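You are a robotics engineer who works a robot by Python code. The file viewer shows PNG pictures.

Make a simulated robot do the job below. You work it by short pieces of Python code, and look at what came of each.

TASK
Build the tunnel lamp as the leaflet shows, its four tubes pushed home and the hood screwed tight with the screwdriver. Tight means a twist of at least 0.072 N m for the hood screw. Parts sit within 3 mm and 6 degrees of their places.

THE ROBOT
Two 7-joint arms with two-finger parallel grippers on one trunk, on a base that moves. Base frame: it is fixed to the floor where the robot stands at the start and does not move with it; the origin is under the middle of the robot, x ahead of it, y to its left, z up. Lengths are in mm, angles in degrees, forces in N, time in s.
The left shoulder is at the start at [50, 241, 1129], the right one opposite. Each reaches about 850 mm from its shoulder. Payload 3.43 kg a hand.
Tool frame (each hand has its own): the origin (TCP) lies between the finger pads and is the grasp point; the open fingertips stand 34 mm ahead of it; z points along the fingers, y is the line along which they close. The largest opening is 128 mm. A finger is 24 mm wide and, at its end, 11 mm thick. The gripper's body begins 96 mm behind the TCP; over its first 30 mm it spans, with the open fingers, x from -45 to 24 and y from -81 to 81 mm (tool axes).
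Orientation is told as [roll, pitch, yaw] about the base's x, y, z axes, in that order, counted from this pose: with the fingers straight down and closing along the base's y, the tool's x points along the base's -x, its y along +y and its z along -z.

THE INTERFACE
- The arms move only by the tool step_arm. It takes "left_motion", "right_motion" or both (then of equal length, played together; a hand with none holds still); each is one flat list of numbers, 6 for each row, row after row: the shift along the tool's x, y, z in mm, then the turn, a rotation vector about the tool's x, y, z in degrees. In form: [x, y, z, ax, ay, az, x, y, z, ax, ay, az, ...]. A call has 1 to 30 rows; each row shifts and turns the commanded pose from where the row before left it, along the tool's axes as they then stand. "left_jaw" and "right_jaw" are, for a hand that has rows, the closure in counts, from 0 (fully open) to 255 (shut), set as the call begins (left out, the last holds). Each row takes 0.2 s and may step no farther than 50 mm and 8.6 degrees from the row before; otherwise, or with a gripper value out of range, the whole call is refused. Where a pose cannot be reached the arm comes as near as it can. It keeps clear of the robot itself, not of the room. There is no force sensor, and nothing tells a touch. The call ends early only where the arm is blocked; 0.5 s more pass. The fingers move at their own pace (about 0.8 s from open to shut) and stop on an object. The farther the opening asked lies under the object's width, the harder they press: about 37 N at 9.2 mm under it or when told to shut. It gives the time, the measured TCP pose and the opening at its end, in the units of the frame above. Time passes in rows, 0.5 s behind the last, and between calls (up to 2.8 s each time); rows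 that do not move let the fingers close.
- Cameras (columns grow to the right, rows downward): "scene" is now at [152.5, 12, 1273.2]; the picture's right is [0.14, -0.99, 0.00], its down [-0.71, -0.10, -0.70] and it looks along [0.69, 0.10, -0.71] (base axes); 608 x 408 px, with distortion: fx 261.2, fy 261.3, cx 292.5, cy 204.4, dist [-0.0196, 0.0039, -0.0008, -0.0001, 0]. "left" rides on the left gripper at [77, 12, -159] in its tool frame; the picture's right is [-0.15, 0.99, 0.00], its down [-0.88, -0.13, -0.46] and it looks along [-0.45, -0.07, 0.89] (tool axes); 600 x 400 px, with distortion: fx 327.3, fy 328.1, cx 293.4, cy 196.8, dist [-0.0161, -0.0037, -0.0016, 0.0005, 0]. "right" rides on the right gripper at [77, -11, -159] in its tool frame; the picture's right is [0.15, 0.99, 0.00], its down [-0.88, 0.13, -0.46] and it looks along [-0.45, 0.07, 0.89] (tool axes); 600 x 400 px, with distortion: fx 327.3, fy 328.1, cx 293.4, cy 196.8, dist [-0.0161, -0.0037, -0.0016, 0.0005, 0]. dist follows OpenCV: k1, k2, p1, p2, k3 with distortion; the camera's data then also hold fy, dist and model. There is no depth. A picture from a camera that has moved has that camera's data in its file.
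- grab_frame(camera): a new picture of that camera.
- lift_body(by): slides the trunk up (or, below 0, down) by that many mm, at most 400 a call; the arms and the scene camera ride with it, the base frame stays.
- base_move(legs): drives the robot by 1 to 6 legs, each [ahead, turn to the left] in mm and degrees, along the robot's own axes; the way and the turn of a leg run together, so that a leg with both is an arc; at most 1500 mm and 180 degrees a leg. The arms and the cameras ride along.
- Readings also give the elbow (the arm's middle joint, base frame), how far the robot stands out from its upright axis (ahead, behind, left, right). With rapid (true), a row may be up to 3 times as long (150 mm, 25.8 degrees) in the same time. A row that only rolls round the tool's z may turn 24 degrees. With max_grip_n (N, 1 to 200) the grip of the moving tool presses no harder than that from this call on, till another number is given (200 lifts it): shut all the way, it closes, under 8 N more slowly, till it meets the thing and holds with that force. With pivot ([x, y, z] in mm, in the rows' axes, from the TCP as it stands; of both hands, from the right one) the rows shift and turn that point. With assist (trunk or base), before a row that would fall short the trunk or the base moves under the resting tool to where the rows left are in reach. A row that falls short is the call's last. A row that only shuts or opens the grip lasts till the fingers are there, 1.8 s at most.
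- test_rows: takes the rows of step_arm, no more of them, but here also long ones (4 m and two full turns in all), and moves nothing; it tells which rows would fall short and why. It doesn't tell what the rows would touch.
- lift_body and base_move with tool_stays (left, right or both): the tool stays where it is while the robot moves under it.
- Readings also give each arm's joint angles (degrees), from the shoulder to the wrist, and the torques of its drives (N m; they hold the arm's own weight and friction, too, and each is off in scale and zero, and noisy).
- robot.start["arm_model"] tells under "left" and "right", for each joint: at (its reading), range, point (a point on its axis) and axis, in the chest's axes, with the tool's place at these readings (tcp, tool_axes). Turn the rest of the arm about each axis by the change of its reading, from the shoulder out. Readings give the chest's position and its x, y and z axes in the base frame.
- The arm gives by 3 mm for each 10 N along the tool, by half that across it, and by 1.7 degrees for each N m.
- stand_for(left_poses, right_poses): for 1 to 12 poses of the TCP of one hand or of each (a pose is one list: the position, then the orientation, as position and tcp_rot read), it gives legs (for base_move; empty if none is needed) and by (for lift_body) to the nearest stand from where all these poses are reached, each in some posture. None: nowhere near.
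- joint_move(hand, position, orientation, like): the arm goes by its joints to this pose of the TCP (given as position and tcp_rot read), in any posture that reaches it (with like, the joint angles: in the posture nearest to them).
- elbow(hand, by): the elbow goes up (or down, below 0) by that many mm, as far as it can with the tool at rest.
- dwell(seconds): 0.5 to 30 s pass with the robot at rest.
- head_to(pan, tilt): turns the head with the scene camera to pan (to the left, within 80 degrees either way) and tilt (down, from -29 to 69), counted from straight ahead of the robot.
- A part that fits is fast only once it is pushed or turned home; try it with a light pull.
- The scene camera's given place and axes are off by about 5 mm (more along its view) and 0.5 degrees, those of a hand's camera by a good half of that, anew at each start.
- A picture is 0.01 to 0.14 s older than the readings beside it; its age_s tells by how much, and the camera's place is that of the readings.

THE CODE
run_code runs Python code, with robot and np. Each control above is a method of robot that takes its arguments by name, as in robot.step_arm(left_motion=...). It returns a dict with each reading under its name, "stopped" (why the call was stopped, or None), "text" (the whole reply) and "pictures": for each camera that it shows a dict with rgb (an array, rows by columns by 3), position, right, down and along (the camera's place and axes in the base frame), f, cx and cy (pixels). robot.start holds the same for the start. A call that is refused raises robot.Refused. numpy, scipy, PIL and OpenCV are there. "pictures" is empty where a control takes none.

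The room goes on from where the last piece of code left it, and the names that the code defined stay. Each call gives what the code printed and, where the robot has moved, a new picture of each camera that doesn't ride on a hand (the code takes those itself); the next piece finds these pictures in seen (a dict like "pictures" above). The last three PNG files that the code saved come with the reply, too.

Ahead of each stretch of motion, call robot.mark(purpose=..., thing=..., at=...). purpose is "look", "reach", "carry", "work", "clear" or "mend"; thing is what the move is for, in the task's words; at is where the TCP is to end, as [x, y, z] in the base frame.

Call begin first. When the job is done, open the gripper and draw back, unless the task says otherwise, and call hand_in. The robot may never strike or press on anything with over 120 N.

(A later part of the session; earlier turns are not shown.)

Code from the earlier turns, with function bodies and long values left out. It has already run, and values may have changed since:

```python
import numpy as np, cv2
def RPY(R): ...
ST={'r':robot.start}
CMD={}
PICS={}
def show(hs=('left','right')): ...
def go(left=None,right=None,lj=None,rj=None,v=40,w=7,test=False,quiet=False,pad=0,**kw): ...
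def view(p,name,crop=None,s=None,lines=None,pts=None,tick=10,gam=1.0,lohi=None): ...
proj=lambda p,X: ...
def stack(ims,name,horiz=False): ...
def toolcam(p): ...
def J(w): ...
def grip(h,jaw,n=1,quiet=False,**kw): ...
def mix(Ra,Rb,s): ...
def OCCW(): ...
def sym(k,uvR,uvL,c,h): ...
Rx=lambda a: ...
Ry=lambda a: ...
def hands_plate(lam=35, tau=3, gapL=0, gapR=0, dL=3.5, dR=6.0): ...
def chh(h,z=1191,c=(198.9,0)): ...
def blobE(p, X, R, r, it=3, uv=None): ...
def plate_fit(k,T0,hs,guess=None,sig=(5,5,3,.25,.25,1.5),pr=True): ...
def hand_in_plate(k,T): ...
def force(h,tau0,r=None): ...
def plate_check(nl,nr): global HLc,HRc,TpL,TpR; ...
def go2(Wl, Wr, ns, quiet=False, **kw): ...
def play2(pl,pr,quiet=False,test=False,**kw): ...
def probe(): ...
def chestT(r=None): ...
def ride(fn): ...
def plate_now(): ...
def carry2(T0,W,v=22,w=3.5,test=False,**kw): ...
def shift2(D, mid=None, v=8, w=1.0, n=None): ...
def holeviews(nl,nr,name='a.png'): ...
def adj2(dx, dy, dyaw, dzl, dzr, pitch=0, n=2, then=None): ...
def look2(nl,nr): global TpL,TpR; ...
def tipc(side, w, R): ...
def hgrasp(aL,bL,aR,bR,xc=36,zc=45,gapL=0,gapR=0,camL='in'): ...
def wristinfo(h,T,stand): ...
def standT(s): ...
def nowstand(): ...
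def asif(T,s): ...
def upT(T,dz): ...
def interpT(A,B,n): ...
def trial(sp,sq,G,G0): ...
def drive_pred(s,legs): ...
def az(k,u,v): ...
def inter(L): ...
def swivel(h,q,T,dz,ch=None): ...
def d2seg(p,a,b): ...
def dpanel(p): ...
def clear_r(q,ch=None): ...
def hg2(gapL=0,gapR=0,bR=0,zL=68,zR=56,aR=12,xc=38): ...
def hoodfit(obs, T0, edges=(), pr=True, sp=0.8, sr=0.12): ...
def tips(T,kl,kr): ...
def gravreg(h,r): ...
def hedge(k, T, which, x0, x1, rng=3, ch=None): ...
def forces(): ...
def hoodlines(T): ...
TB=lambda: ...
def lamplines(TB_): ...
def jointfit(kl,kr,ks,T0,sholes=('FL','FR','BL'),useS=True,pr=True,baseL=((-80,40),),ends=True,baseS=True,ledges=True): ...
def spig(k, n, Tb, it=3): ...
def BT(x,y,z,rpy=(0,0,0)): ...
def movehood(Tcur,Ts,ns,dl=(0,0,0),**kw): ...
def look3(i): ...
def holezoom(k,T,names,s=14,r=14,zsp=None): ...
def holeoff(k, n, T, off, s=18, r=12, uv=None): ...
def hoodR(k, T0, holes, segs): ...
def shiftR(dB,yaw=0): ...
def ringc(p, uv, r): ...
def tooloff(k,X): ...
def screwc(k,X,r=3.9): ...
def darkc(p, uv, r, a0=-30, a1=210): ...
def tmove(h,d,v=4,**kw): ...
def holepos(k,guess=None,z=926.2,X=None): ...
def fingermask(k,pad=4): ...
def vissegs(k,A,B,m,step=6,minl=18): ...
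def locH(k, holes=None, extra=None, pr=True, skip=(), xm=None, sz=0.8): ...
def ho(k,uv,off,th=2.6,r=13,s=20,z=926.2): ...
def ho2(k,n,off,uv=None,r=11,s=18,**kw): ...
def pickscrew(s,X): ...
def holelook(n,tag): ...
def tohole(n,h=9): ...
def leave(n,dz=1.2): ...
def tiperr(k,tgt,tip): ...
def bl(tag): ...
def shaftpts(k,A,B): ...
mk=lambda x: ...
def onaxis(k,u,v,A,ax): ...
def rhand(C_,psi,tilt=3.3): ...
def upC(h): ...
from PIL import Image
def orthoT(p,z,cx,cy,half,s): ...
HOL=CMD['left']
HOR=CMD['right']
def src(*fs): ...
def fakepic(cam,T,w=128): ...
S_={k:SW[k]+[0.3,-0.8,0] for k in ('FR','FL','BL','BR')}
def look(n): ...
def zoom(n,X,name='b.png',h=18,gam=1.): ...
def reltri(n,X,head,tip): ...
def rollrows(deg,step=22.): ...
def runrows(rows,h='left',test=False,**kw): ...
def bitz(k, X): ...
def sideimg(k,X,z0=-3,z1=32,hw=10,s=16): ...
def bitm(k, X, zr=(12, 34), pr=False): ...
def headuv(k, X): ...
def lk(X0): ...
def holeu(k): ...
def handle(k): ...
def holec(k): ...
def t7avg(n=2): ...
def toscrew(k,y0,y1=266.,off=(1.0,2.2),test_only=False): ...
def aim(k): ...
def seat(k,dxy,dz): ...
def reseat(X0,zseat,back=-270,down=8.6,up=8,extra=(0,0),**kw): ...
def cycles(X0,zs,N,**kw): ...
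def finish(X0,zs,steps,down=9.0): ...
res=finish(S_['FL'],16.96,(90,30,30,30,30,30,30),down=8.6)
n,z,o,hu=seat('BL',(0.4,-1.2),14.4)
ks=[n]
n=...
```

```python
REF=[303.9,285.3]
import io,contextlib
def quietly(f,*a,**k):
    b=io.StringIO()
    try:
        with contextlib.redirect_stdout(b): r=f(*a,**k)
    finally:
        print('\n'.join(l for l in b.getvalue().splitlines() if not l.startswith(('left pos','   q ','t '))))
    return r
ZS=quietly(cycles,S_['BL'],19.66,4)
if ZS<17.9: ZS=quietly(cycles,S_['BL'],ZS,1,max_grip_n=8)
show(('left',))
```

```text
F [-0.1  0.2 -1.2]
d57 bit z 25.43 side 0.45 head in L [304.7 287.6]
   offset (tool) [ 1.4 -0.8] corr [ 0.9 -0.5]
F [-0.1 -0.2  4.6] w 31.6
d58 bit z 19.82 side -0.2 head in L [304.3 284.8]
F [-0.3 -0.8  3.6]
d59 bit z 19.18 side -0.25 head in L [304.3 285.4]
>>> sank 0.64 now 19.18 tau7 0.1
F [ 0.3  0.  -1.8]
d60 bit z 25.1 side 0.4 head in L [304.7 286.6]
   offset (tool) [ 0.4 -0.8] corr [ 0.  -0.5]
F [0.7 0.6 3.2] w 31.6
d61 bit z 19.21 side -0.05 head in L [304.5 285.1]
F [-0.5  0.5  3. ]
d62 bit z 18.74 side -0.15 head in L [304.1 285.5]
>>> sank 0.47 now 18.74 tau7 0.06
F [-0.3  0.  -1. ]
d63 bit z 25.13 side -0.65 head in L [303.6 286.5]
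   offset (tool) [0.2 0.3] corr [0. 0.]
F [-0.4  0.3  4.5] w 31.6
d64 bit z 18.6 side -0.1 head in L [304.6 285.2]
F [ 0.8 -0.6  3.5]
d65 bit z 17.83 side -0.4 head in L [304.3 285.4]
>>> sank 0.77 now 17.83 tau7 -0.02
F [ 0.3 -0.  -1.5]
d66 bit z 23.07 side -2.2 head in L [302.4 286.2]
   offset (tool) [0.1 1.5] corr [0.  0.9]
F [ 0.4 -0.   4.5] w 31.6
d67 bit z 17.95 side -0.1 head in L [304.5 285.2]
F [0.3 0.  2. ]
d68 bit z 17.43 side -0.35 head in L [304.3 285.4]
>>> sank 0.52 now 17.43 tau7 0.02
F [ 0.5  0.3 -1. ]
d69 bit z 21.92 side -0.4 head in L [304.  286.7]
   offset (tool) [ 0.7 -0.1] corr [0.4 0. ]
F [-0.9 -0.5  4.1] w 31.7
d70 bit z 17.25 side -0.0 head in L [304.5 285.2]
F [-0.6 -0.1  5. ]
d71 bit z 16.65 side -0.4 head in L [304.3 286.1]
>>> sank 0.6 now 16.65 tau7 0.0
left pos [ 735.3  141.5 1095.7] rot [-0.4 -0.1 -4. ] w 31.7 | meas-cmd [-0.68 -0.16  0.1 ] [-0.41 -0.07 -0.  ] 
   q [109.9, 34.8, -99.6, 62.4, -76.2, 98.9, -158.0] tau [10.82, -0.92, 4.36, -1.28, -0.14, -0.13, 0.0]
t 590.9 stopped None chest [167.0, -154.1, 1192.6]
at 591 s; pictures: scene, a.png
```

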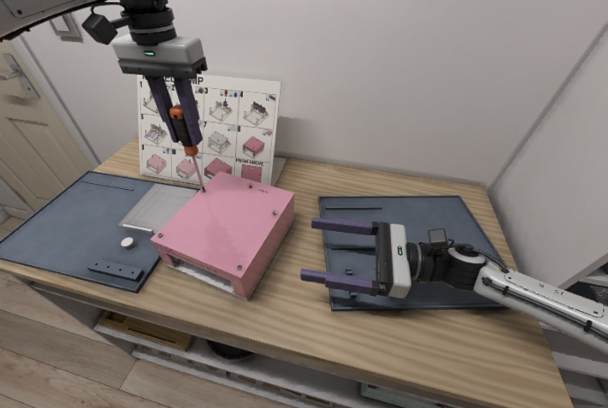

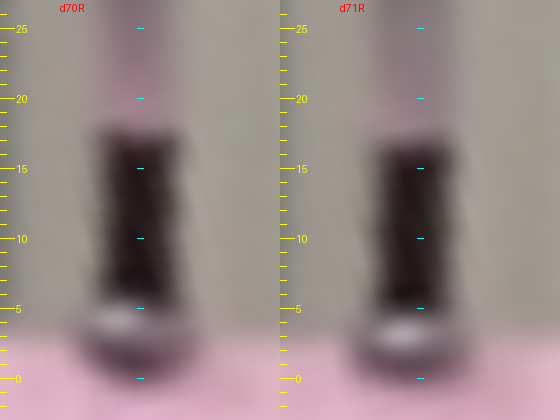

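```python
res=quietly(finish,S_['BL'],16.65,(150,30,30,15,15,15,15),down=8.8); print(res)
if res[0]: t7avg(1)
```

```text
F [ 0.2  0.1 -2.2]
d72 bit z 21.84 side -0.95 head in L [303.5 286.2]
   offset (tool) [0.1 0.4] corr [0. 0.]
F [-0.7 -0.6  5.4] w 31.7
d73 bit z 16.56 side -0.1 head in L [304.4 286.2]
F [ 0.3 -0.6  3.1]
d74 bit z 16.4 side -0.5 head in L [304.1 285.8]
== turned 150 tau7 0.01 lag -0.0 hole 305.0 w 31.7
F [-0.1 -0.6  3.1]
d75 bit z 16.31 side -0.15 head in L [303.8 286.2]
== turned 180 tau7 -0.02 lag -0.1 hole 304.75 w 31.7
F [-0.2 -0.2  5. ]
d76 bit z 16.32 side -0.4 head in L [303.8 286.1]
== turned 210 tau7 -0.2 lag -0.5 hole 305.0 w 31.7
(True, 16.32, 210)
tau7 [-0.2, -0.18] mean -0.19
at 600 s; pictures: scene, b.png
```

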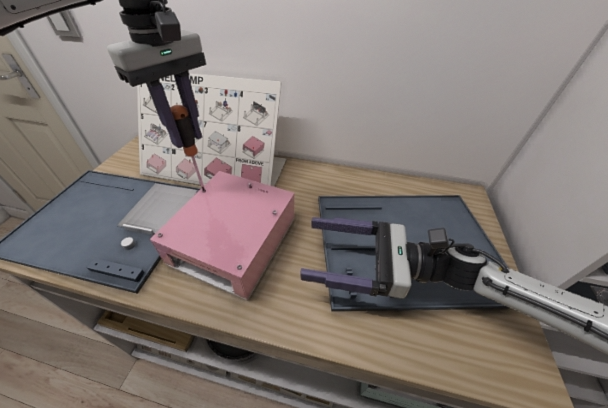

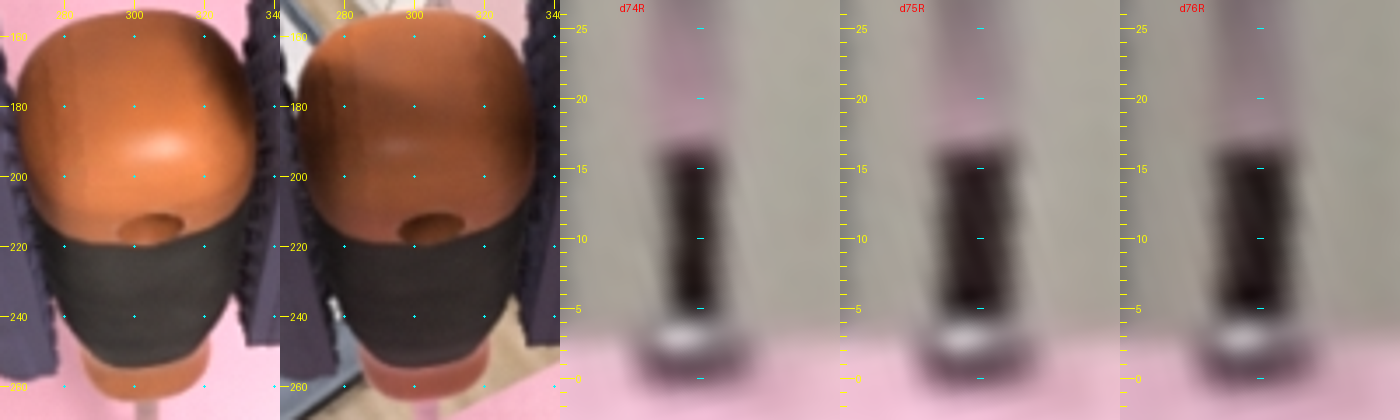

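```python
toscrew('BR',56.,off=(1.4,1.8))
n=aim('BR'); print(ST['r']["left joints allow a turn about the tool's z of"])
```

```text
30 every row is in reach
left pos [ 691.  -39. 1112.] rot [  0.2   0.2 -93.8] w 31.5 | meas-cmd [-0.77 -1.32 -1.  ] [ 0.19 -0.21  0.2 ] 
   q [128.1, 14.1, -124.4, 72.2, -47.9, 82.8, 128.7] tau [12.94, 1.59, 4.79, -4.79, -0.05, -0.02, 0.08]
t 606.4 stopped None chest [168.1, -154.4, 1191.2]
F [-0.1  0.3 -1.7]
locH [0.22, 0.05, -0.05, 0.01, -0.01, 0.07] holes [] [('R', 72, 0.01, 0.24), ('F', 36, -0.01, 0.16), ('B', 37, 0.0, 0.08)]
d77 bit z 32.54 side 0.8 head in L [305.2 287.2] tip-screw by hood fit [ 1.2  1.9 15.4]
[310.0, -50.0]
at 606 s; pictures: scene, b.png, a.png
```

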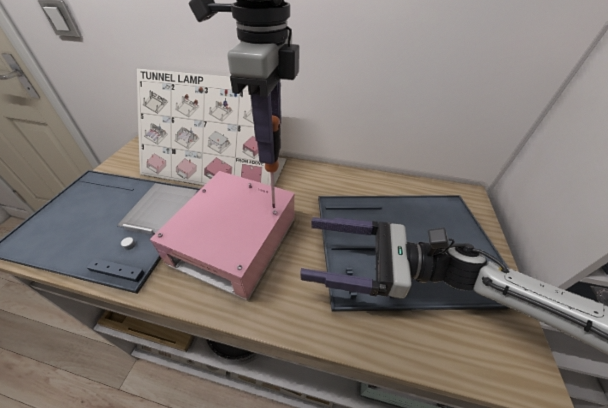

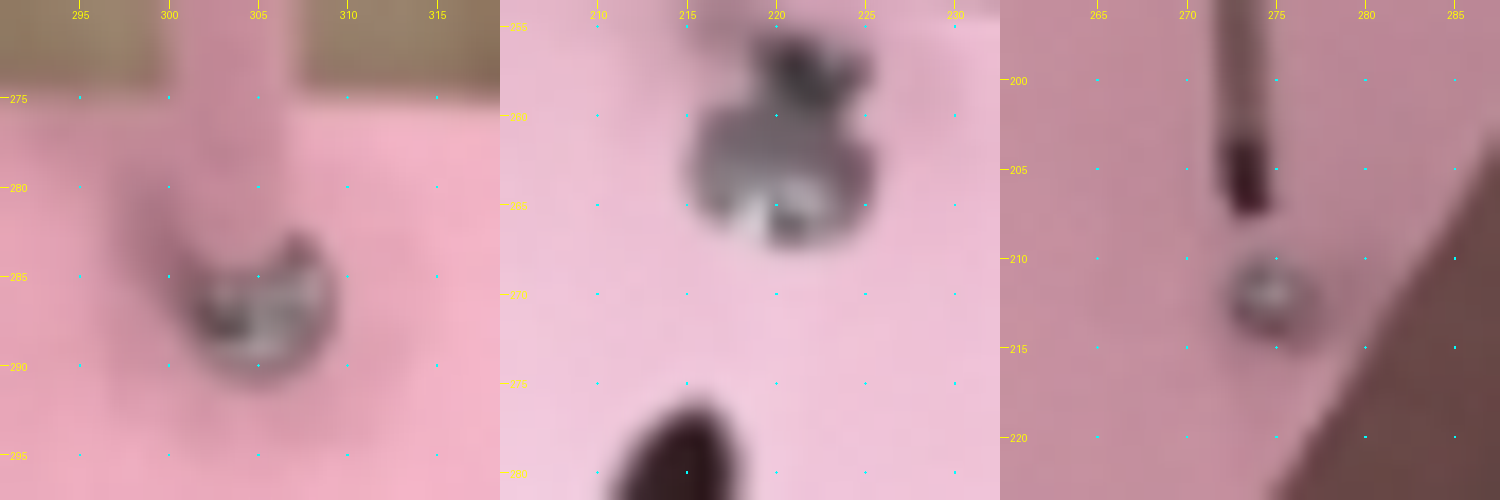

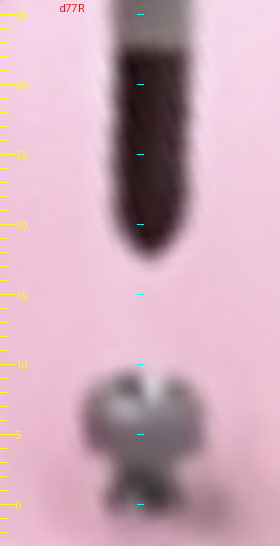

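```python
n,z,o,hu=seat('BR',(-1.3,-1.0),14.4)
ks=[n]
if z<21.3:
    runrows(rollrows(270),test=True)
    runrows(rollrows(270)); n,z2,o,hu=lk(S_['BR']); ks.append(n); print('sank',z-z2)
stack([sideimg(k+'R',S_['BR'],z1=27,s=14) for k in ks],'a.png',True); zoom(n,S_['BR']+[0,0,9],h=14)
```

```text
left pos [ 689.   -40.7 1101.1] rot [  0.2   0.1 -93.9] w 31.5 | meas-cmd [-1.47 -2.02  2.5 ] [ 0.09 -0.21  0.1 ] 
   q [127.2, 14.4, -124.7, 73.4, -48.5, 81.3, 129.2] tau [9.45, 0.24, 3.0, -2.86, -0.12, -0.17, 0.07]
t 607.6 stopped None chest [166.8, -153.4, 1191.9]
F [-0.7  0.1  6.9]
d78 bit z 20.25 side -0.15 head in L [304.  285.7]
every row is in reach
left pos [ 689.4  -38.8 1099.9] rot [ 0.  -0.5 -4. ] w 31.5 | meas-cmd [-1.07 -0.12  1.3 ] [-0.03 -0.5   0.  ] 
   q [109.0, 20.6, -93.4, 73.8, -74.1, 97.8, -131.3] tau [10.11, -0.24, 4.74, -1.16, 0.23, 0.15, -0.03]
t 611.0 stopped None chest [167.1, -153.3, 1191.8]
F [1.1 0.2 5.6]
d79 bit z 19.8 side 0.05 head in L [303.8 286.2]
sank 0.4499999999999993
at 611 s; pictures: scene, a.png, b.png
```

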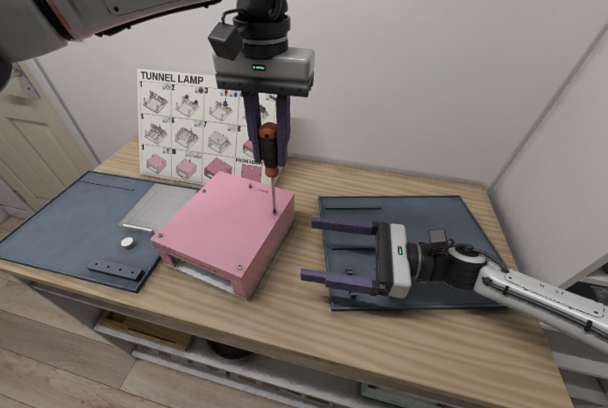

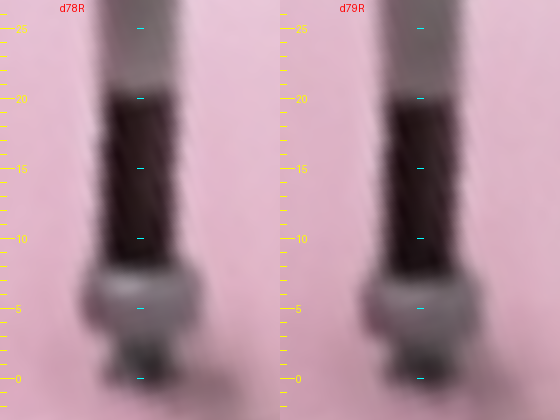

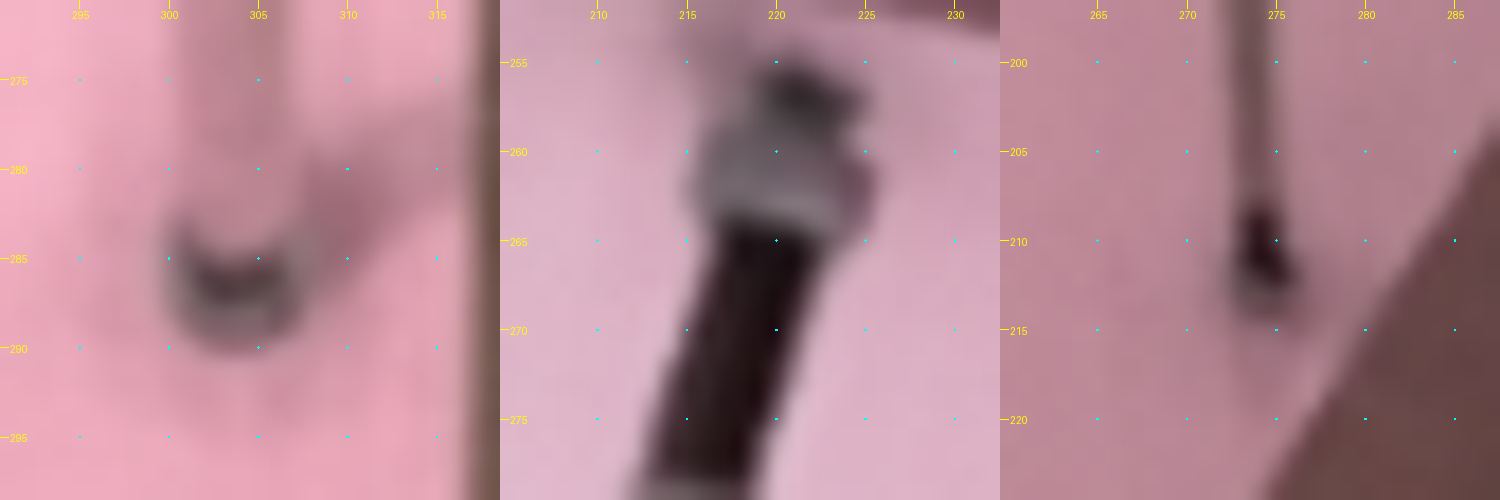

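```python
REF=[303.9,285.8]
ZS=quietly(cycles,S_['BR'],19.75,4,down=8.55)
if ZS<17.9: ZS=quietly(cycles,S_['BR'],ZS,1,max_grip_n=8)
show(('left',))
```

```text
F [-0.3  0.2 -1.3]
d80 bit z 24.29 side 0.45 head in L [304.2 288.7]
   offset (tool) [ 2.2 -0.3] corr [1.3 0. ]
F [-1.2 -0.   5.7] w 31.5
d81 bit z 19.75 side 0.35 head in L [304.4 285.8]
F [-0.1 -1.3  4.8]
d82 bit z 19.27 side 0.1 head in L [304.3 286. ]
>>> sank 0.48 now 19.27 tau7 0.09
F [-0.   0.3 -1.8]
d83 bit z 25.45 side -0.95 head in L [303.1 286.2]
   offset (tool) [-0.6  0.8] corr [0.  0.5]
F [ 0.  -0.8  3.4] w 31.5
d84 bit z 19.14 side 0.25 head in L [304.1 286.1]
F [-0.5 -0.   4.3]
d85 bit z 18.63 side 0.25 head in L [304.1 286.3]
>>> sank 0.51 now 18.63 tau7 0.01
F [-0.1  0.2 -0.7]
d86 bit z 24.88 side -0.05 head in L [303.9 286. ]
   offset (tool) [-0.8 -0. ] corr [-0.5  0. ]
F [ 0.1 -0.4  3. ] w 31.5
d87 bit z 18.48 side 0.15 head in L [304.2 286.1]
F [0.  0.7 5. ]
d88 bit z 17.96 side 0.2 head in L [304.3 286.3]
>>> sank 0.52 now 17.96 tau7 0.09
F [ 0.3 -0.  -2.1]
d89 bit z 23.28 side -1.25 head in L [302.9 286.2]
   offset (tool) [-0.5  1. ] corr [0.  0.6]
F [-0.8  0.   5.7] w 31.5
d90 bit z 17.85 side 0.15 head in L [304.2 286. ]
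F [-0.2 -0.1  4.3]
d91 bit z 17.34 side 0.3 head in L [304.1 286.3]
>>> sank 0.51 now 17.34 tau7 -0.02
F [ 0.1 -0.1 -1.8]
d92 bit z 22.41 side 0.95 head in L [305.1 287.6]
   offset (tool) [ 1.  -1.2] corr [ 0.6 -0.7]
F [-0.1 -0.5  4.1] w 31.8
d93 bit z 17.19 side 0.1 head in L [304.2 285.8]
F [ 0.  -1.4  4.9]
d94 bit z 16.8 side 0.2 head in L [304.3 286.5]
>>> sank 0.39 now 16.8 tau7 0.12
left pos [ 690.8  -38.2 1096.4] rot [-0.1 -0.3 -4.1] w 31.8 | meas-cmd [-0.14 -0.95  0.6 ] [-0.12 -0.29 -0.1 ] 
   q [109.3, 20.5, -94.6, 73.6, -73.4, 97.0, -131.8] tau [11.48, 0.7, 3.98, -1.25, -0.27, 0.31, 0.12]
t 650.4 stopped None chest [168.0, -154.3, 1191.4]
at 650 s; pictures: scene, a.png
```

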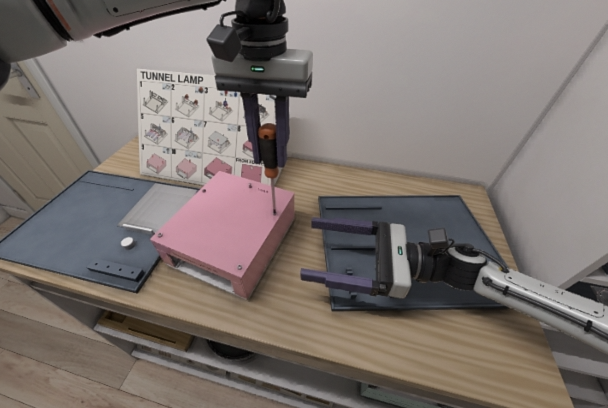

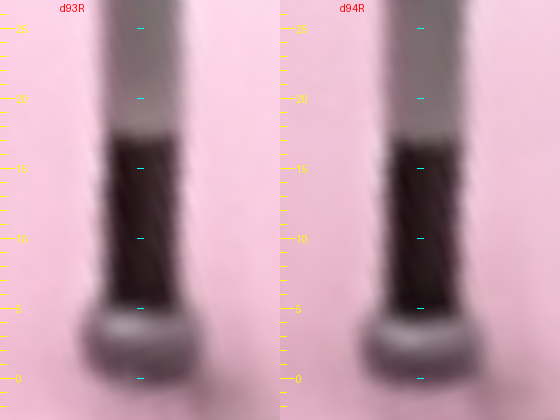

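```python
res=quietly(finish,S_['BR'],16.75,(150,30,30,15,15,15,15),down=8.8); print(res)
if res[0]: t7avg(1)
```

```text
F [-0.1  0.2 -1.6]
d95 bit z 22.15 side 0.75 head in L [305.4 286.5]
   offset (tool) [-0.2 -1.5] corr [ 0.  -0.9]
F [ 0.5 -1.   7.3] w 31.8
d96 bit z 16.6 side 0.05 head in L [304.3 286. ]
F [0.3 0.3 5.7]
d97 bit z 16.38 side -0.1 head in L [303.9 286.5]
== turned 150 tau7 -0.02 lag -0.2 hole 304.75 w 31.8
F [ 0.5 -0.4  2.8]
d98 bit z 16.32 side 0.1 head in L [304.1 286.5]
== turned 180 tau7 0.01 lag -0.3 hole 304.75 w 31.8
F [1.6 0.  3.2]
d99 bit z 16.35 side -0.0 head in L [304.  286.3]
== turned 210 tau7 -0.16 lag -0.4 hole 304.75 w 31.8
(True, 16.35, 210)
tau7 [-0.16, -0.11] mean -0.135
at 659 s; pictures: scene, b.png
```

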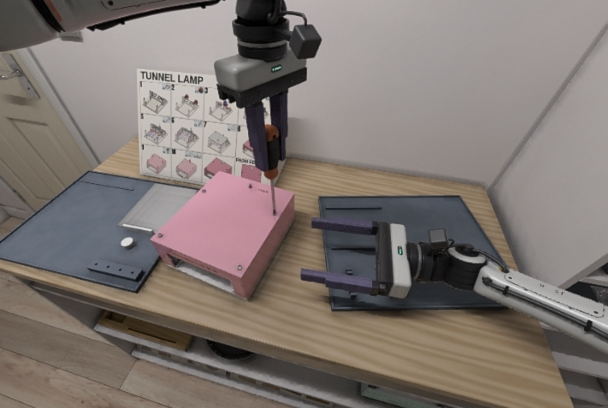

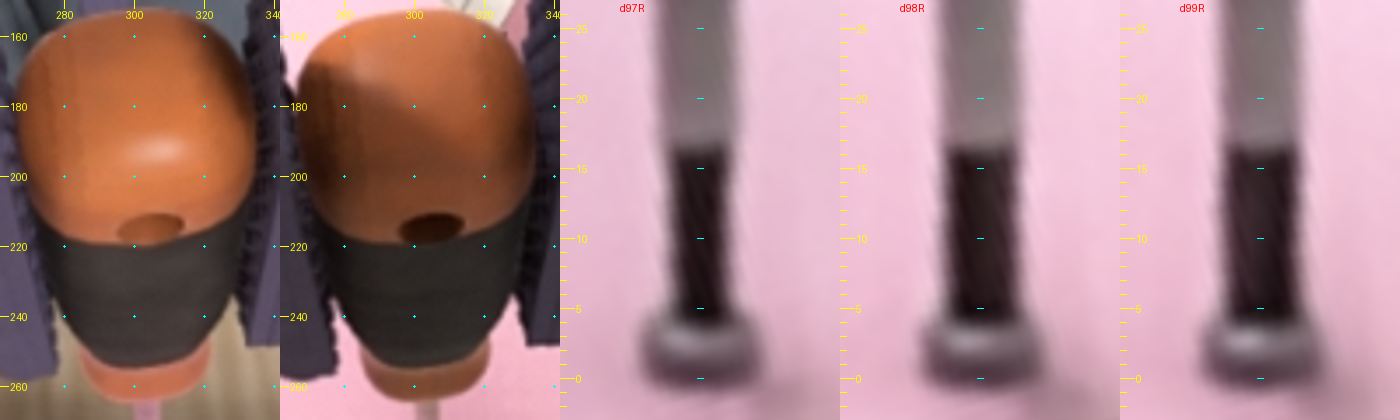

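```python
m=t7avg(2)
if m>-.16:
    runrows(rollrows(4)); t7avg(2)
```

```text
tau7 [-0.11, -0.04, -0.05] mean -0.067
left pos [ 689.3  -37.8 1096.2] rot [-0.4 -0.4 52.2] w 31.8 | meas-cmd [-0.71 -0.61  1.2 ] [ 0.07 -0.56  0.2 ] 
   q [111.4, 20.5, -98.1, 74.2, -71.0, 94.9, -75.9] tau [11.38, 0.24, 4.37, -2.02, -0.13, 0.31, -0.27]
t 661.1 stopped None chest [166.7, -155.1, 1192.0]
F [ 0.5 -1.2  3.8]
tau7 [-0.27, -0.23, -0.14] mean -0.213
at 662 s; pictures: scene
```

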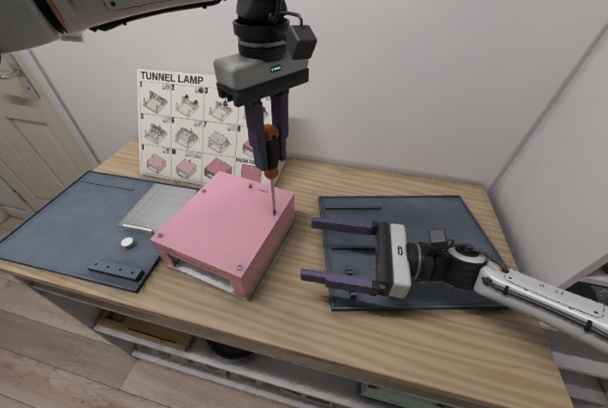

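```python
p,Q=CMD['left']; pr,Qr=CMD['right']; print(RPY(Q),HOL[0],RPY(HOL[1]),HOR[0])
Wl=[(p+[0,0,1.],[0,0,55],1.),(p+[0,0,9],[0,0,55],6),(p+[-10,-6,20],[0,0,60]),(np.array([634,-76,1108.]),[0,0,80]),(HOL[0]+[2,16,9],[0,0,95]),(HOL[0],HOL[1],10)]
Wr=[(pr+[0,-3,35],mix(Qr,HOR[1],.6) if False else Qr),(HOR[0],HOR[1])]
r=go(left=Wl,right=Wr,v=22,w=6,test=True)
if 'every row' in r['text']:
    robot.mark(purpose='carry',thing='screwdriver back to its place',at=[float(x) for x in HOL[0]])
    go(left=Wl,right=Wr,v=22,w=6,rj=J(70),max_grip_n=25)
    look('hb1'); Rt=toolcam('hb1R')
    stack([view('ho3R',None,crop=(200,110,400,400),s=3.5,gam=.7),view('hb1R',None,crop=(200,110,400,400),s=3.5,gam=.7)],'a.png',True)
    stack([view('ho3S',None,crop=(280,150,370,270),s=7,gam=.6),view('hb1S',None,crop=(280,150,370,270),s=7,gam=.6)],'b.png',True)
```

```text
[ 0.  0. 52.] [ 612.48 -126.57 1062.07] [ 0.59 -0.93 97.99] [ 610.43 -149.37 1007.91]
13 every row is in reach
left pos [ 609.4 -127.1 1060.3] rot [ 0.2 -0.9 97.6] w 31.5 | meas-cmd [-3.08 -0.53 -1.77] [ 0.02 -0.39 -0.4 ] 
   q [115.5, 12.9, -103.7, 88.3, -64.8, 84.6, -12.5] tau [11.41, 2.15, 5.98, -3.11, -0.08, -0.04, -0.01]
right pos [ 609.9 -149.4 1005.3] rot [  0.7  86.4 -88.5] w 69.6 | meas-cmd [-0.53 -0.03 -2.61] [-0.3  -0.05 -0.2 ] 
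   q [60.4, 48.3, -82.3, 99.1, -13.1, 38.4, -103.7] tau [12.92, 2.4, 7.17, 3.25, 0.61, 0.25, -0.03]
t 665.0 stopped None chest [168.3, -153.9, 1192.4]
at 665 s; pictures: scene, a.png, b.png
```

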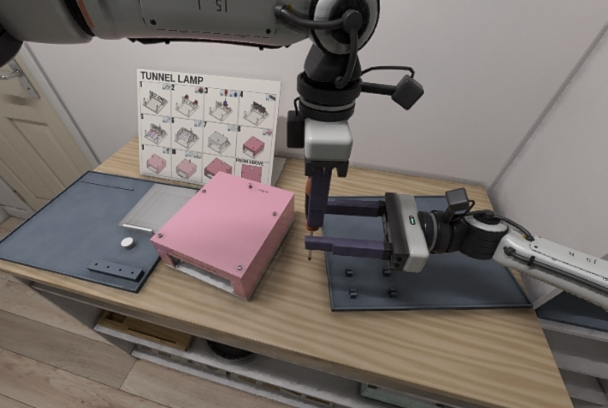

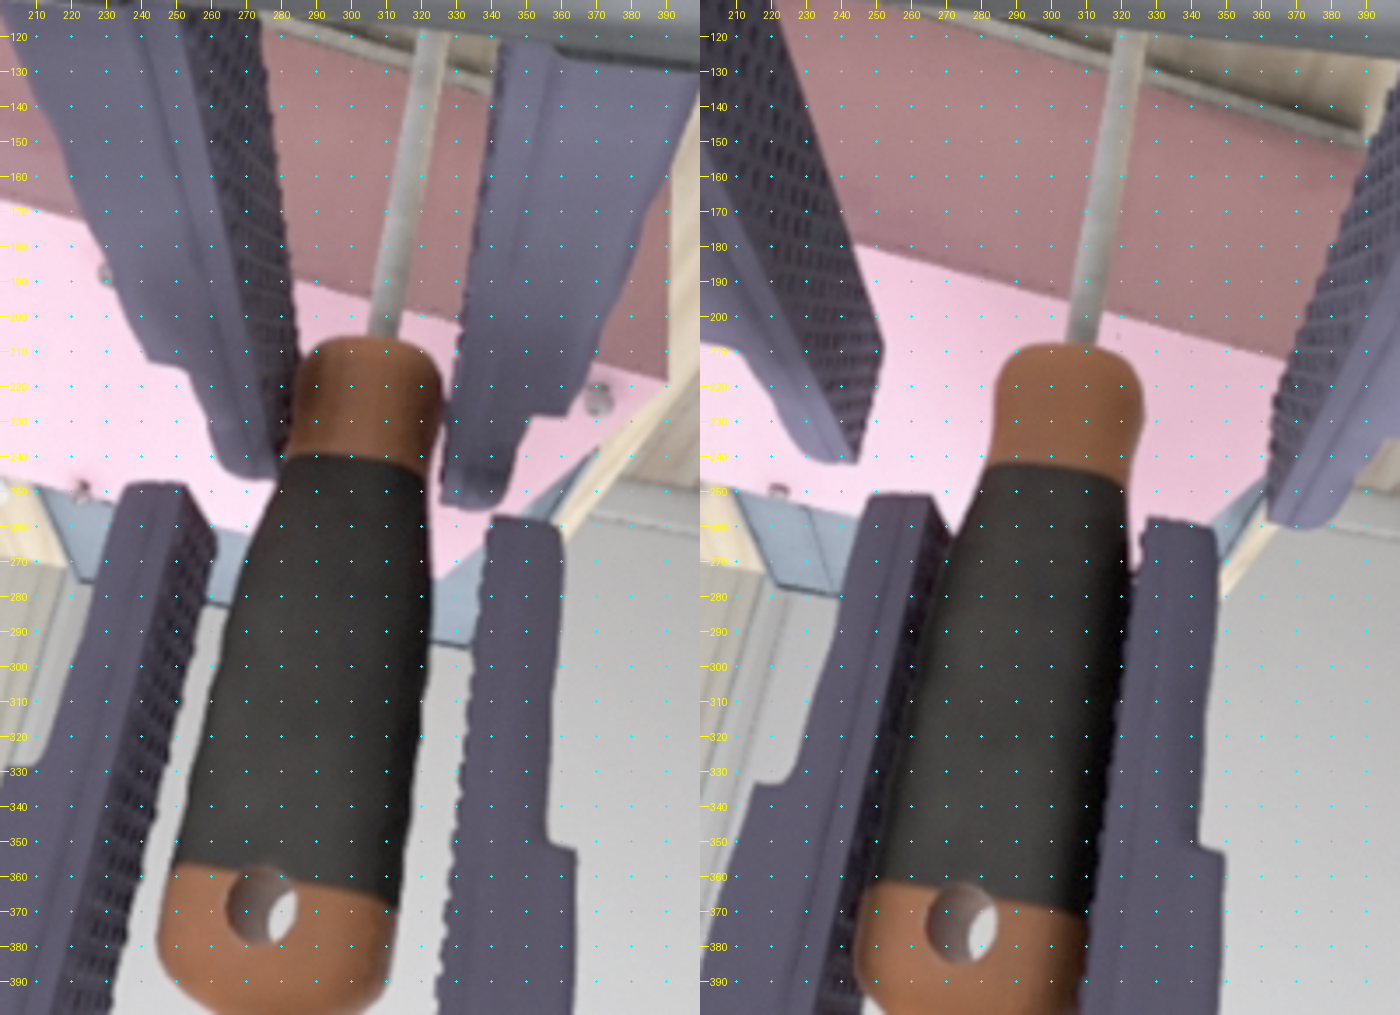

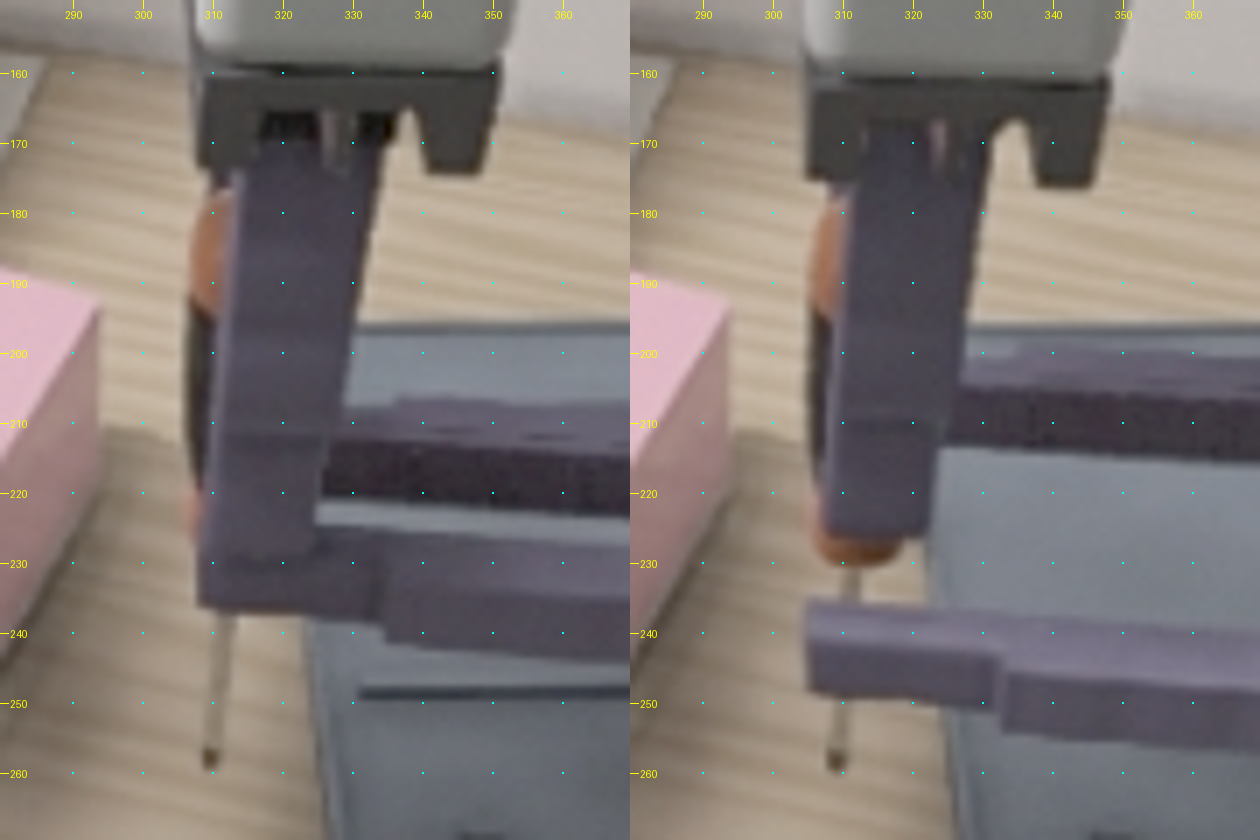

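```python
robot.mark(purpose='reach',thing='screwdriver',at=[float(x) for x in CMD['right'][0]])
grip('right',255,max_grip_n=25)
if 23<ST['r']['right_grip_width']<30:
    robot.mark(purpose='clear',thing='screwdriver',at=[float(x) for x in CMD['left'][0]+[0,0,90]])
    grip('left',J(60))
look('hb2'); show()
stack([view('ho1R',None,crop=(200,110,400,400),s=3.5,gam=.7),view('hb2R',None,crop=(200,110,400,400),s=3.5,gam=.7)],'a.png',True)
print(list(PICS.keys()))
```

```text
right width 26.1 None t 667.4
left width 60.6 None t 668.4
left pos [ 609.8 -126.7 1060.1] rot [ 0.3 -0.9 98.2] w 60.6 | meas-cmd [-2.68 -0.13 -1.97] [ 0.01 -0.29  0.2 ] 
   q [115.5, 12.9, -103.8, 88.3, -64.8, 84.6, -12.2] tau [11.96, 1.59, 5.81, -2.99, 0.0, 0.04, 0.07]
right pos [ 610.3 -149.5 1005. ] rot [  0.5  86.5 -88.7] w 26.1 | meas-cmd [-0.13 -0.13 -2.91] [-0.2  -0.03 -0.2 ] 
   q [60.4, 48.3, -82.3, 99.0, -13.2, 38.4, -103.7] tau [12.77, 1.73, 6.67, 3.53, 0.82, 0.39, -0.1]
t 668.4 stopped None chest [168.3, -153.8, 1192.4]
['S0', 'L0', 'R0', 'S1', 'L1', 'R1', 'Lleaf1', 'R2', 'Lleaf2', 'Lleaf3', 'S2', 'R2b', 'La1', 'La2', 'La3', 'La4', 'La5', 'La6', 'La7', 'La8', 'La9', 'La9b', 'La10', 'S3', 'Lb1', 'S4', 'Lb1b', 'Lb2', 'Lb3', 'Lb4', 'S5', 'Lb5', 'Lc1', 'S6', 'Lc2', 'Lc3', 'Lc4', 'Lc5', 'Lc6', 'Lc7', 'Lc8', 'Lc9', 'Lc10', 'Ld1', 'Ld2', 'Ld3', 'Ld4', 'Ld5', 'Ld6', 'Le1', 'S7', 'Le2', 'Le3', 'Le4', 'S8', 'Le5', 'Le6', 'Le7', 'Lf1', 'S9', 'Lf2', 'Lf3', 'Lf4', 'Lf5', 'Lf6', 'Sx', 'Lf7', 'Rb1', 'S10', 'S11', 'Lh0', 'Rh0', 'Lh1', 'Rh1', 'Lh2', 'Rh2', 'Lh3', 'Rh3', 'Lh4', 'Rh4', 'Lh5', 'Rh5', 'Lh6', 'S12', 'Li1', 'Ri1', 'Li2', 'Li3', 'Li4', 'Ri4', 'Li5', 'Ri5', 'Li6', 'Ri6', 'Li7', 'Ri7', 'Li8', 'Ri8', 'Li9', 'Ri9', 'Li10', 'Lj1', 'Rj1', 'S13', 'Lj2', 'Lj3', 'Lj4', 'Rj4', 'Lj5', 'Rj5', 'Lj6', 'Rj6', 'Lj7',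 'Rj7', 'Lj8', 'Lk1', 'Rk1', 'Lk2', 'Lk3', 'Lk4', 'Rk4', 'Lk5', 'Lk6', 'Lk7', 'Lk8', 'Rk8', 'S14', 'Lm0', 'Rm1', 'S15', 'Rm2', 'Rm3', 'Rm4', 'Rm5', 'S16', 'Rm6', 'Rm7', 'Rm8', 'Rn1', 'S17', 'Ln1', 'Rn2', 'Rn3', 'Rn4', 'Rn5', 'Rn6', 'Rn7', 'Ln2', 'S18', 'Rn8', 'Lp1', 'Rp1', 'Lp2', 'Rp2', 'Rp3', 'Lp4', 'Rp4', 'Lp5', 'Rp5', 'Lp6', 'Rp6', 'Lp7', 'Rp7', 'Lp8', 'Rp8', 'Lp9', 'Rp9', 'Lp10', 'Rp10', 'Lp11', 'Rp11', 'Lp12', 'Rp12', 'S19', 'Lp13', 'Rp13', 'S20', 'Lp14', 'Rp14', 'Lp15', 'Rp15', 'S21', 'S22', 'Lq0', 'Rq0', 'Lq1', 'Rq1', 'S23', 'S24', 'Lq2', 'Rq2', 'S25', 'Lq3', 'Rq3', 'S26', 'Lq4', 'Rq4', 'S27', 'Lq5', 'Rq5', 'S28', 'Lq6', 'Rq6', 'Lq7', 'Rq7', 'S29', 'Lq8', 'Rq8', 'Lq9', 'Rq9', 'S30', 'Lq10', 'Rq10', 'S31', 'Lq11', 'Rq11', 'Sh1', 'Lhd1', 'Rhd1', 'Sh2', 'Lhd2', 'Rhd2', 'Sh3', 'Lhd3', 'Rhd3', 'Sh4', 'Lhd4', 'Rhd4', 'Sh5', 'Lhd5', 'Rhd5', 'Sh6', 'Lhd6', 'Rhd6', 'Sh7', 'Lhd7', 'Rhd7', 'Sh8', 'Lhd8', 'Rhd8', 'Sh9', 'Lhd9', 'Rhd9', 'Ls1', 'Rs1', 'Ss1', 'Ls2', 'Ls3', 'Ls4', 'Ss4', 'Ls5', 'Ls6', 'Ls7', 'Ls8', 'Ls9', 'Ls10', 'Ls11', 'Ls12', 'Ls13', 'Ls14', 'Ls15', 'Ss15', 'Lhovs3', 'Ldns3', 'Lgrs3', 'LhFRa', 'LhFRb', 'LhFRc', 'LhFRd', 'LrelFR', 'Lhovs2', 'Ldns2', 'Lgrs2', 'LhBRa', 'LhBRb', 'LhBRc', 'LhBRd', 'LhBRe', 'LhBRf', 'LrelBR', 'Lhovs1', 'Ldns1', 'Lgrs1', 'LhBLa', 'LhBLb', 'LhBLc', 'LhBLe', 'LhBLg', 'LhBLh', 'LhBLi', 'LhBLk', 'LhBLl', 'LhBLm', 'LhBLn', 'LhBLo', 'LhBLp', 'Lbl1', 'Lbl2', 'Lbl3', 'Lbl4', 'Lbl5', 'LrelBL', 'Rs2', 'Rs3', 'Rs4', 'ho1L', 'ho1R', 'ho1S', 'ho2L', 'ho2R', 'ho2S', 'ho3L', 'ho3S', 'ho3R', 'ho4L', 'fk', 'ho5L', 'd1L', 'd1R', 'd1S', 'd2L', 'd2R', 'd2S', 'd3L', 'd3R', 'd3S', 'd4L', 'd4R', 'd4S', 'd5L', 'd5R', 'd5S', 'd6L', 'd6R', 'd6S', 'd7L', 'd7R', 'd7S', 'd8L', 'd8R', 'd8S', 'd9L', 'd9R', 'd9S', 'd10L', 'd10R', 'd10S', 'd11L', 'd11R', 'd11S', 'd12L',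 'd12R', 'd12S', 'd13L', 'd13R', 'd13S', 'd14L', 'd14R', 'd14S', 'd15L', 'd15R', 'd15S', 'd16L', 'd16R', 'd16S', 'd17L', 'd17R', 'd17S', 'd18L', 'd18R', 'd18S', 'd19L', 'd19R', 'd19S', 'd20L', 'd20R', 'd20S', 'd21L', 'd21R', 'd21S', 'd22L', 'd22R', 'd22S', 'd23L', 'd23R', 'd23S', 'd24L', 'd24R', 'd24S', 'd25L', 'd25R', 'd25S', 'd26L', 'd26R', 'd26S', 'd27L', 'd27R', 'd27S', 'd28L', 'd28R', 'd28S', 'd29L', 'd29R', 'd29S', 'd30L', 'd30R', 'd30S', 'd31L', 'd31R', 'd31S', 'd32L', 'd32R', 'd32S', 'd33L', 'd33R', 'd33S', 'd34L', 'd34R', 'd34S', 'd35L', 'd35R', 'd35S', 'd36L', 'd36R', 'd36S', 'd37L', 'd37R', 'd37S', 'd38L', 'd38R', 'd38S', 'd39L', 'd39R', 'd39S', 'd40L', 'd40R', 'd40S', 'd41L', 'd41R', 'd41S', 'd42L', 'd42R', 'd42S', 'd43L', 'd43R', 'd43S', 'd44L', 'd44R', 'd44S', 'd45L', 'd45R', 'd45S', 'd46L', 'd46R', 'd46S', 'd47L', 'd47R', 'd47S', 'd48L', 'd48R', 'd48S', 'd49L', 'd49R', 'd49S', 'd50L', 'd50R', 'd50S', 'd51L', 'd51R', 'd51S', 'd52L', 'd52R', 'd52S', 'd53L', 'd53R', 'd53S', 'd54L', 'd54R', 'd54S', 'd55L', 'd55R', 'd55S', 'd56L', 'd56R', 'd56S', 'd57L', 'd57R', 'd57S', 'd58L', 'd58R', 'd58S', 'd59L', 'd59R', 'd59S', 'd60L', 'd60R', 'd60S', 'd61L', 'd61R', 'd61S', 'd62L', 'd62R', 'd62S', 'd63L', 'd63R', 'd63S', 'd64L', 'd64R', 'd64S', 'd65L', 'd65R', 'd65S', 'd66L', 'd66R', 'd66S', 'd67L', 'd67R', 'd67S', 'd68L', 'd68R', 'd68S', 'd69L', 'd69R', 'd69S', 'd70L', 'd70R', 'd70S', 'd71L', 'd71R', 'd71S', 'd72L', 'd72R', 'd72S', 'd73L', 'd73R', 'd73S', 'd74L', 'd74R', 'd74S', 'd75L', 'd75R', 'd75S', 'd76L', 'd76R', 'd76S', 'd77L', 'd77R', 'd77S', 'd78L', 'd78R', 'd78S', 'd79L', 'd79R', 'd79S', 'd80L', 'd80R', 'd80S', 'd81L', 'd81R', 'd81S', 'd82L', 'd82R', 'd82S', 'd83L', 'd83R', 'd83S', 'd84L', 'd84R', 'd84S', 'd85L', 'd85R', 'd85S', 'd86L', 'd86R', 'd86S', 'd87L',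 'd87R', 'd87S', 'd88L', 'd88R', 'd88S', 'd89L', 'd89R', 'd89S', 'd90L', 'd90R', 'd90S', 'd91L', 'd91R', 'd91S', 'd92L', 'd92R', 'd92S', 'd93L', 'd93R', 'd93S', 'd94L', 'd94R', 'd94S', 'd95L', 'd95R', 'd95S', 'd96L', 'd96R', 'd96S', 'd97L', 'd97R', 'd97S', 'd98L', 'd98R', 'd98S', 'd99L', 'd99R', 'd99S', 'hb1L', 'hb1R', 'hb1S', 'hb2L', 'hb2R', 'hb2S']
at 668 s; pictures: scene, a.png
```

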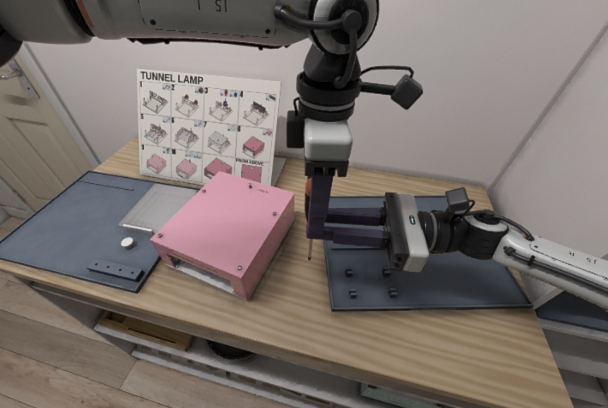

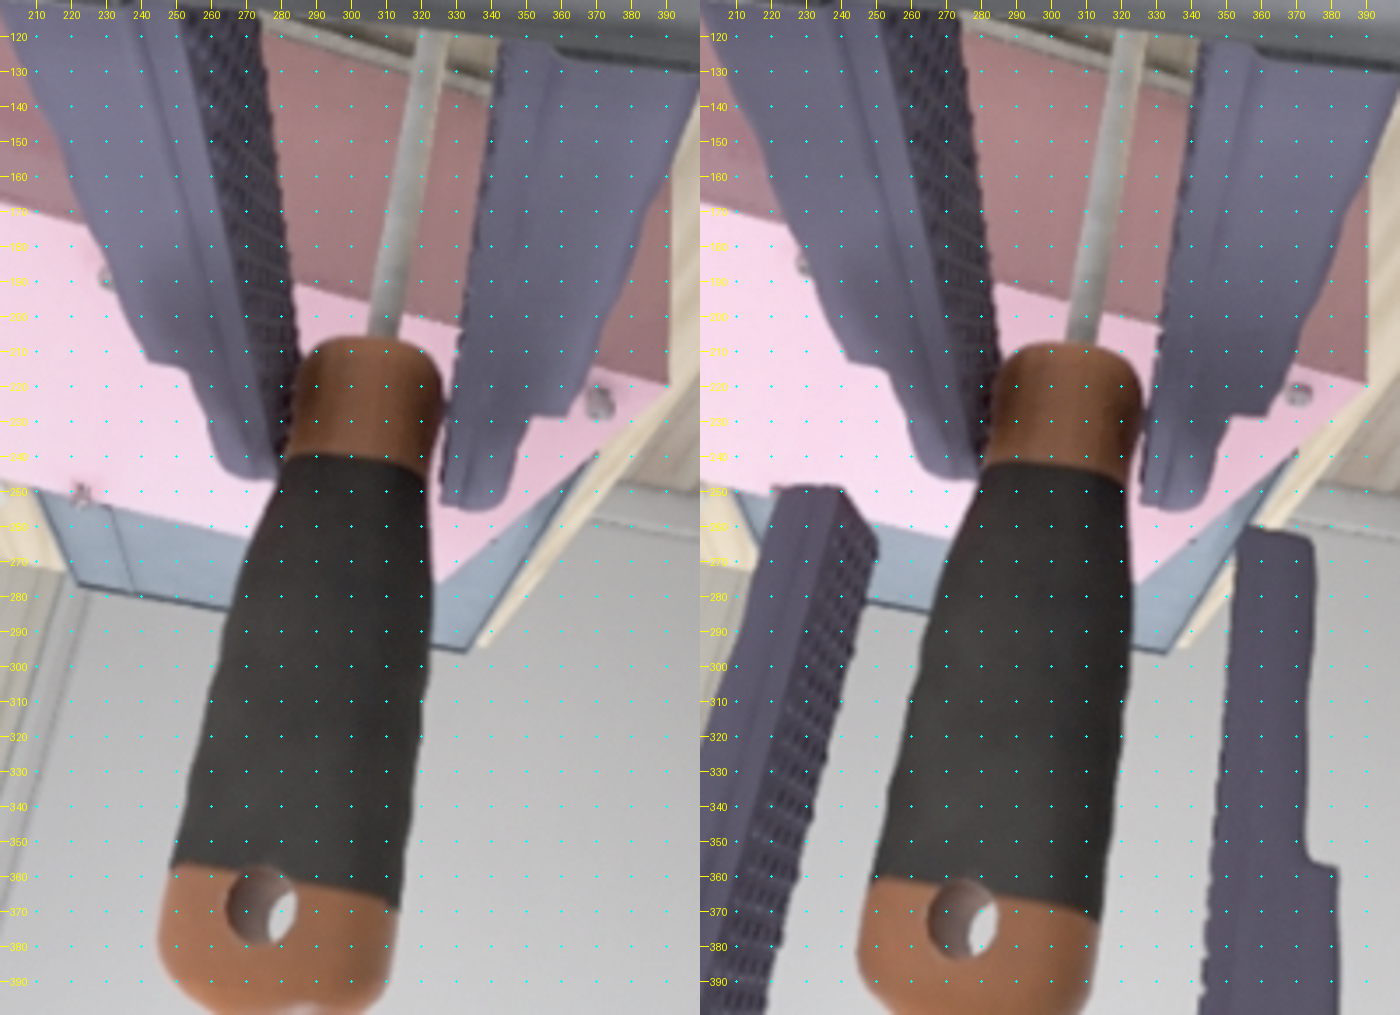

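```python
stack([view(k,None,s=1.3) for k in ('Lleaf1','Lleaf2')],'t1.png',True); stack([view(k,None,s=1.3) for k in ('Lleaf3','ho1L')],'t2.png',True)
stack([Image.open('t1.png'),Image.open('t2.png')],'a.png')
import os; os.remove('t1.png'); os.remove('t2.png')
# which stored pictures see the slide-in tray and knob at the finest scale
def best(X,n=12):
    out=[]
    for k,p in PICS.items():
        if k=='fk' or p.get('cam') not in ('left','right'): continue
        d=(X-p['position'])@p['along']
        if d<50: continue
        u,v=proj(p,X)[0]
        if 15<u<585 and 15<v<385:
            try:
                if fingermask(k,2)[int(v),int(u)]: continue
            except Exception: pass
            out.append((round(d),k,round(u),round(v)))
    return sorted(out)[:n]
print(best(np.array([656,296,850.]),25)); print(best(np.array([615,298,853.]),25)); print(best(np.array([745,290,841.]),25))
```

```text
[(193, 'Lf7', 29, 385), (194, 'Lf5', 35, 380), (197, 'Lf6', 35, 377), (199, 'Lf4', 38, 366), (205, 'Ldns1', 476, 249), (205, 'Lgrs1', 476, 250), (212, 'Lf2', 109, 186), (212, 'Lf3', 108, 186), (217, 'Ldns2', 461, 208), (217, 'Lhovs1', 468, 260), (218, 'Lgrs2', 459, 208), (230, 'Lgrs3', 444, 172), (231, 'Ldns3', 445, 171), (231, 'Lhovs2', 451, 221), (232, 'Lf1', 127, 203), (233, 'Li1', 38, 207), (238, 'Rm8', 102, 286), (244, 'Ls2', 433, 139), (245, 'Lhovs3', 441, 183), (245, 'Ls3', 433, 137), (253, 'Rm7', 114, 291), (261, 'Ls1', 426, 154), (261, 'Rm6', 121, 295), (264, 'Ls4', 423, 154), (282, 'La7', 67, 346)]
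[(136, 'Rp7', 23, 145), (136, 'Rp8', 46, 151), (157, 'Rp2', 563, 282), (199, 'Lgrs1', 415, 258), (200, 'Ldns1', 415, 258), (212, 'Ldns2', 403, 215), (212, 'Lgrs2', 401, 215), (212, 'Lhovs1', 410, 268), (216, 'Rm8', 86, 347), (225, 'Ldns3', 390, 176), (225, 'Lgrs3', 388, 177), (225, 'Lhovs2', 396, 228), (231, 'Rm7', 100, 348), (239, 'Rm6', 108, 351), (240, 'Lhovs3', 389, 188), (249, 'Le2', 469, 184), (249, 'Le3', 466, 184), (258, 'Le1', 464, 211), (268, 'Lq1', 125, 172), (297, 'Rm5', 148, 354), (314, 'La6', 449, 308), (315, 'Lm0', 316, 288), (320, 'Lbl1', 164, 204), (349, 'LhBLa', 165, 153), (389, 'd46L', 200, 306)]
[(180, 'Lf2', 98, 333), (180, 'Lf3', 97, 333), (200, 'Lf1', 117, 338), (201, 'Li1', 19, 341), (230, 'Lh4', 45, 279), (231, 'Ldns2', 574, 199), (231, 'Lhovs1', 580, 247), (232, 'Lgrs2', 572, 198), (232, 'Lh5', 49, 274), (233, 'Lh3', 47, 273), (234, 'Lh2', 47, 269), (239, 'Lh1', 50, 257), (240, 'Lf7', 49, 252), (240, 'Lh0', 51, 255), (241, 'Lf5', 52, 249), (243, 'Lgrs3', 553, 165), (244, 'Ldns3', 554, 164), (244, 'Lf6', 53, 248), (244, 'Lhovs2', 559, 211), (246, 'Lf4', 55, 240), (247, 'Li8', 16, 280), (249, 'Li6', 19, 272), (250, 'Li5', 18, 268), (250, 'Li7', 18, 272), (255, 'Li4', 24, 267)]
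at 668 s; pictures: a.png
```

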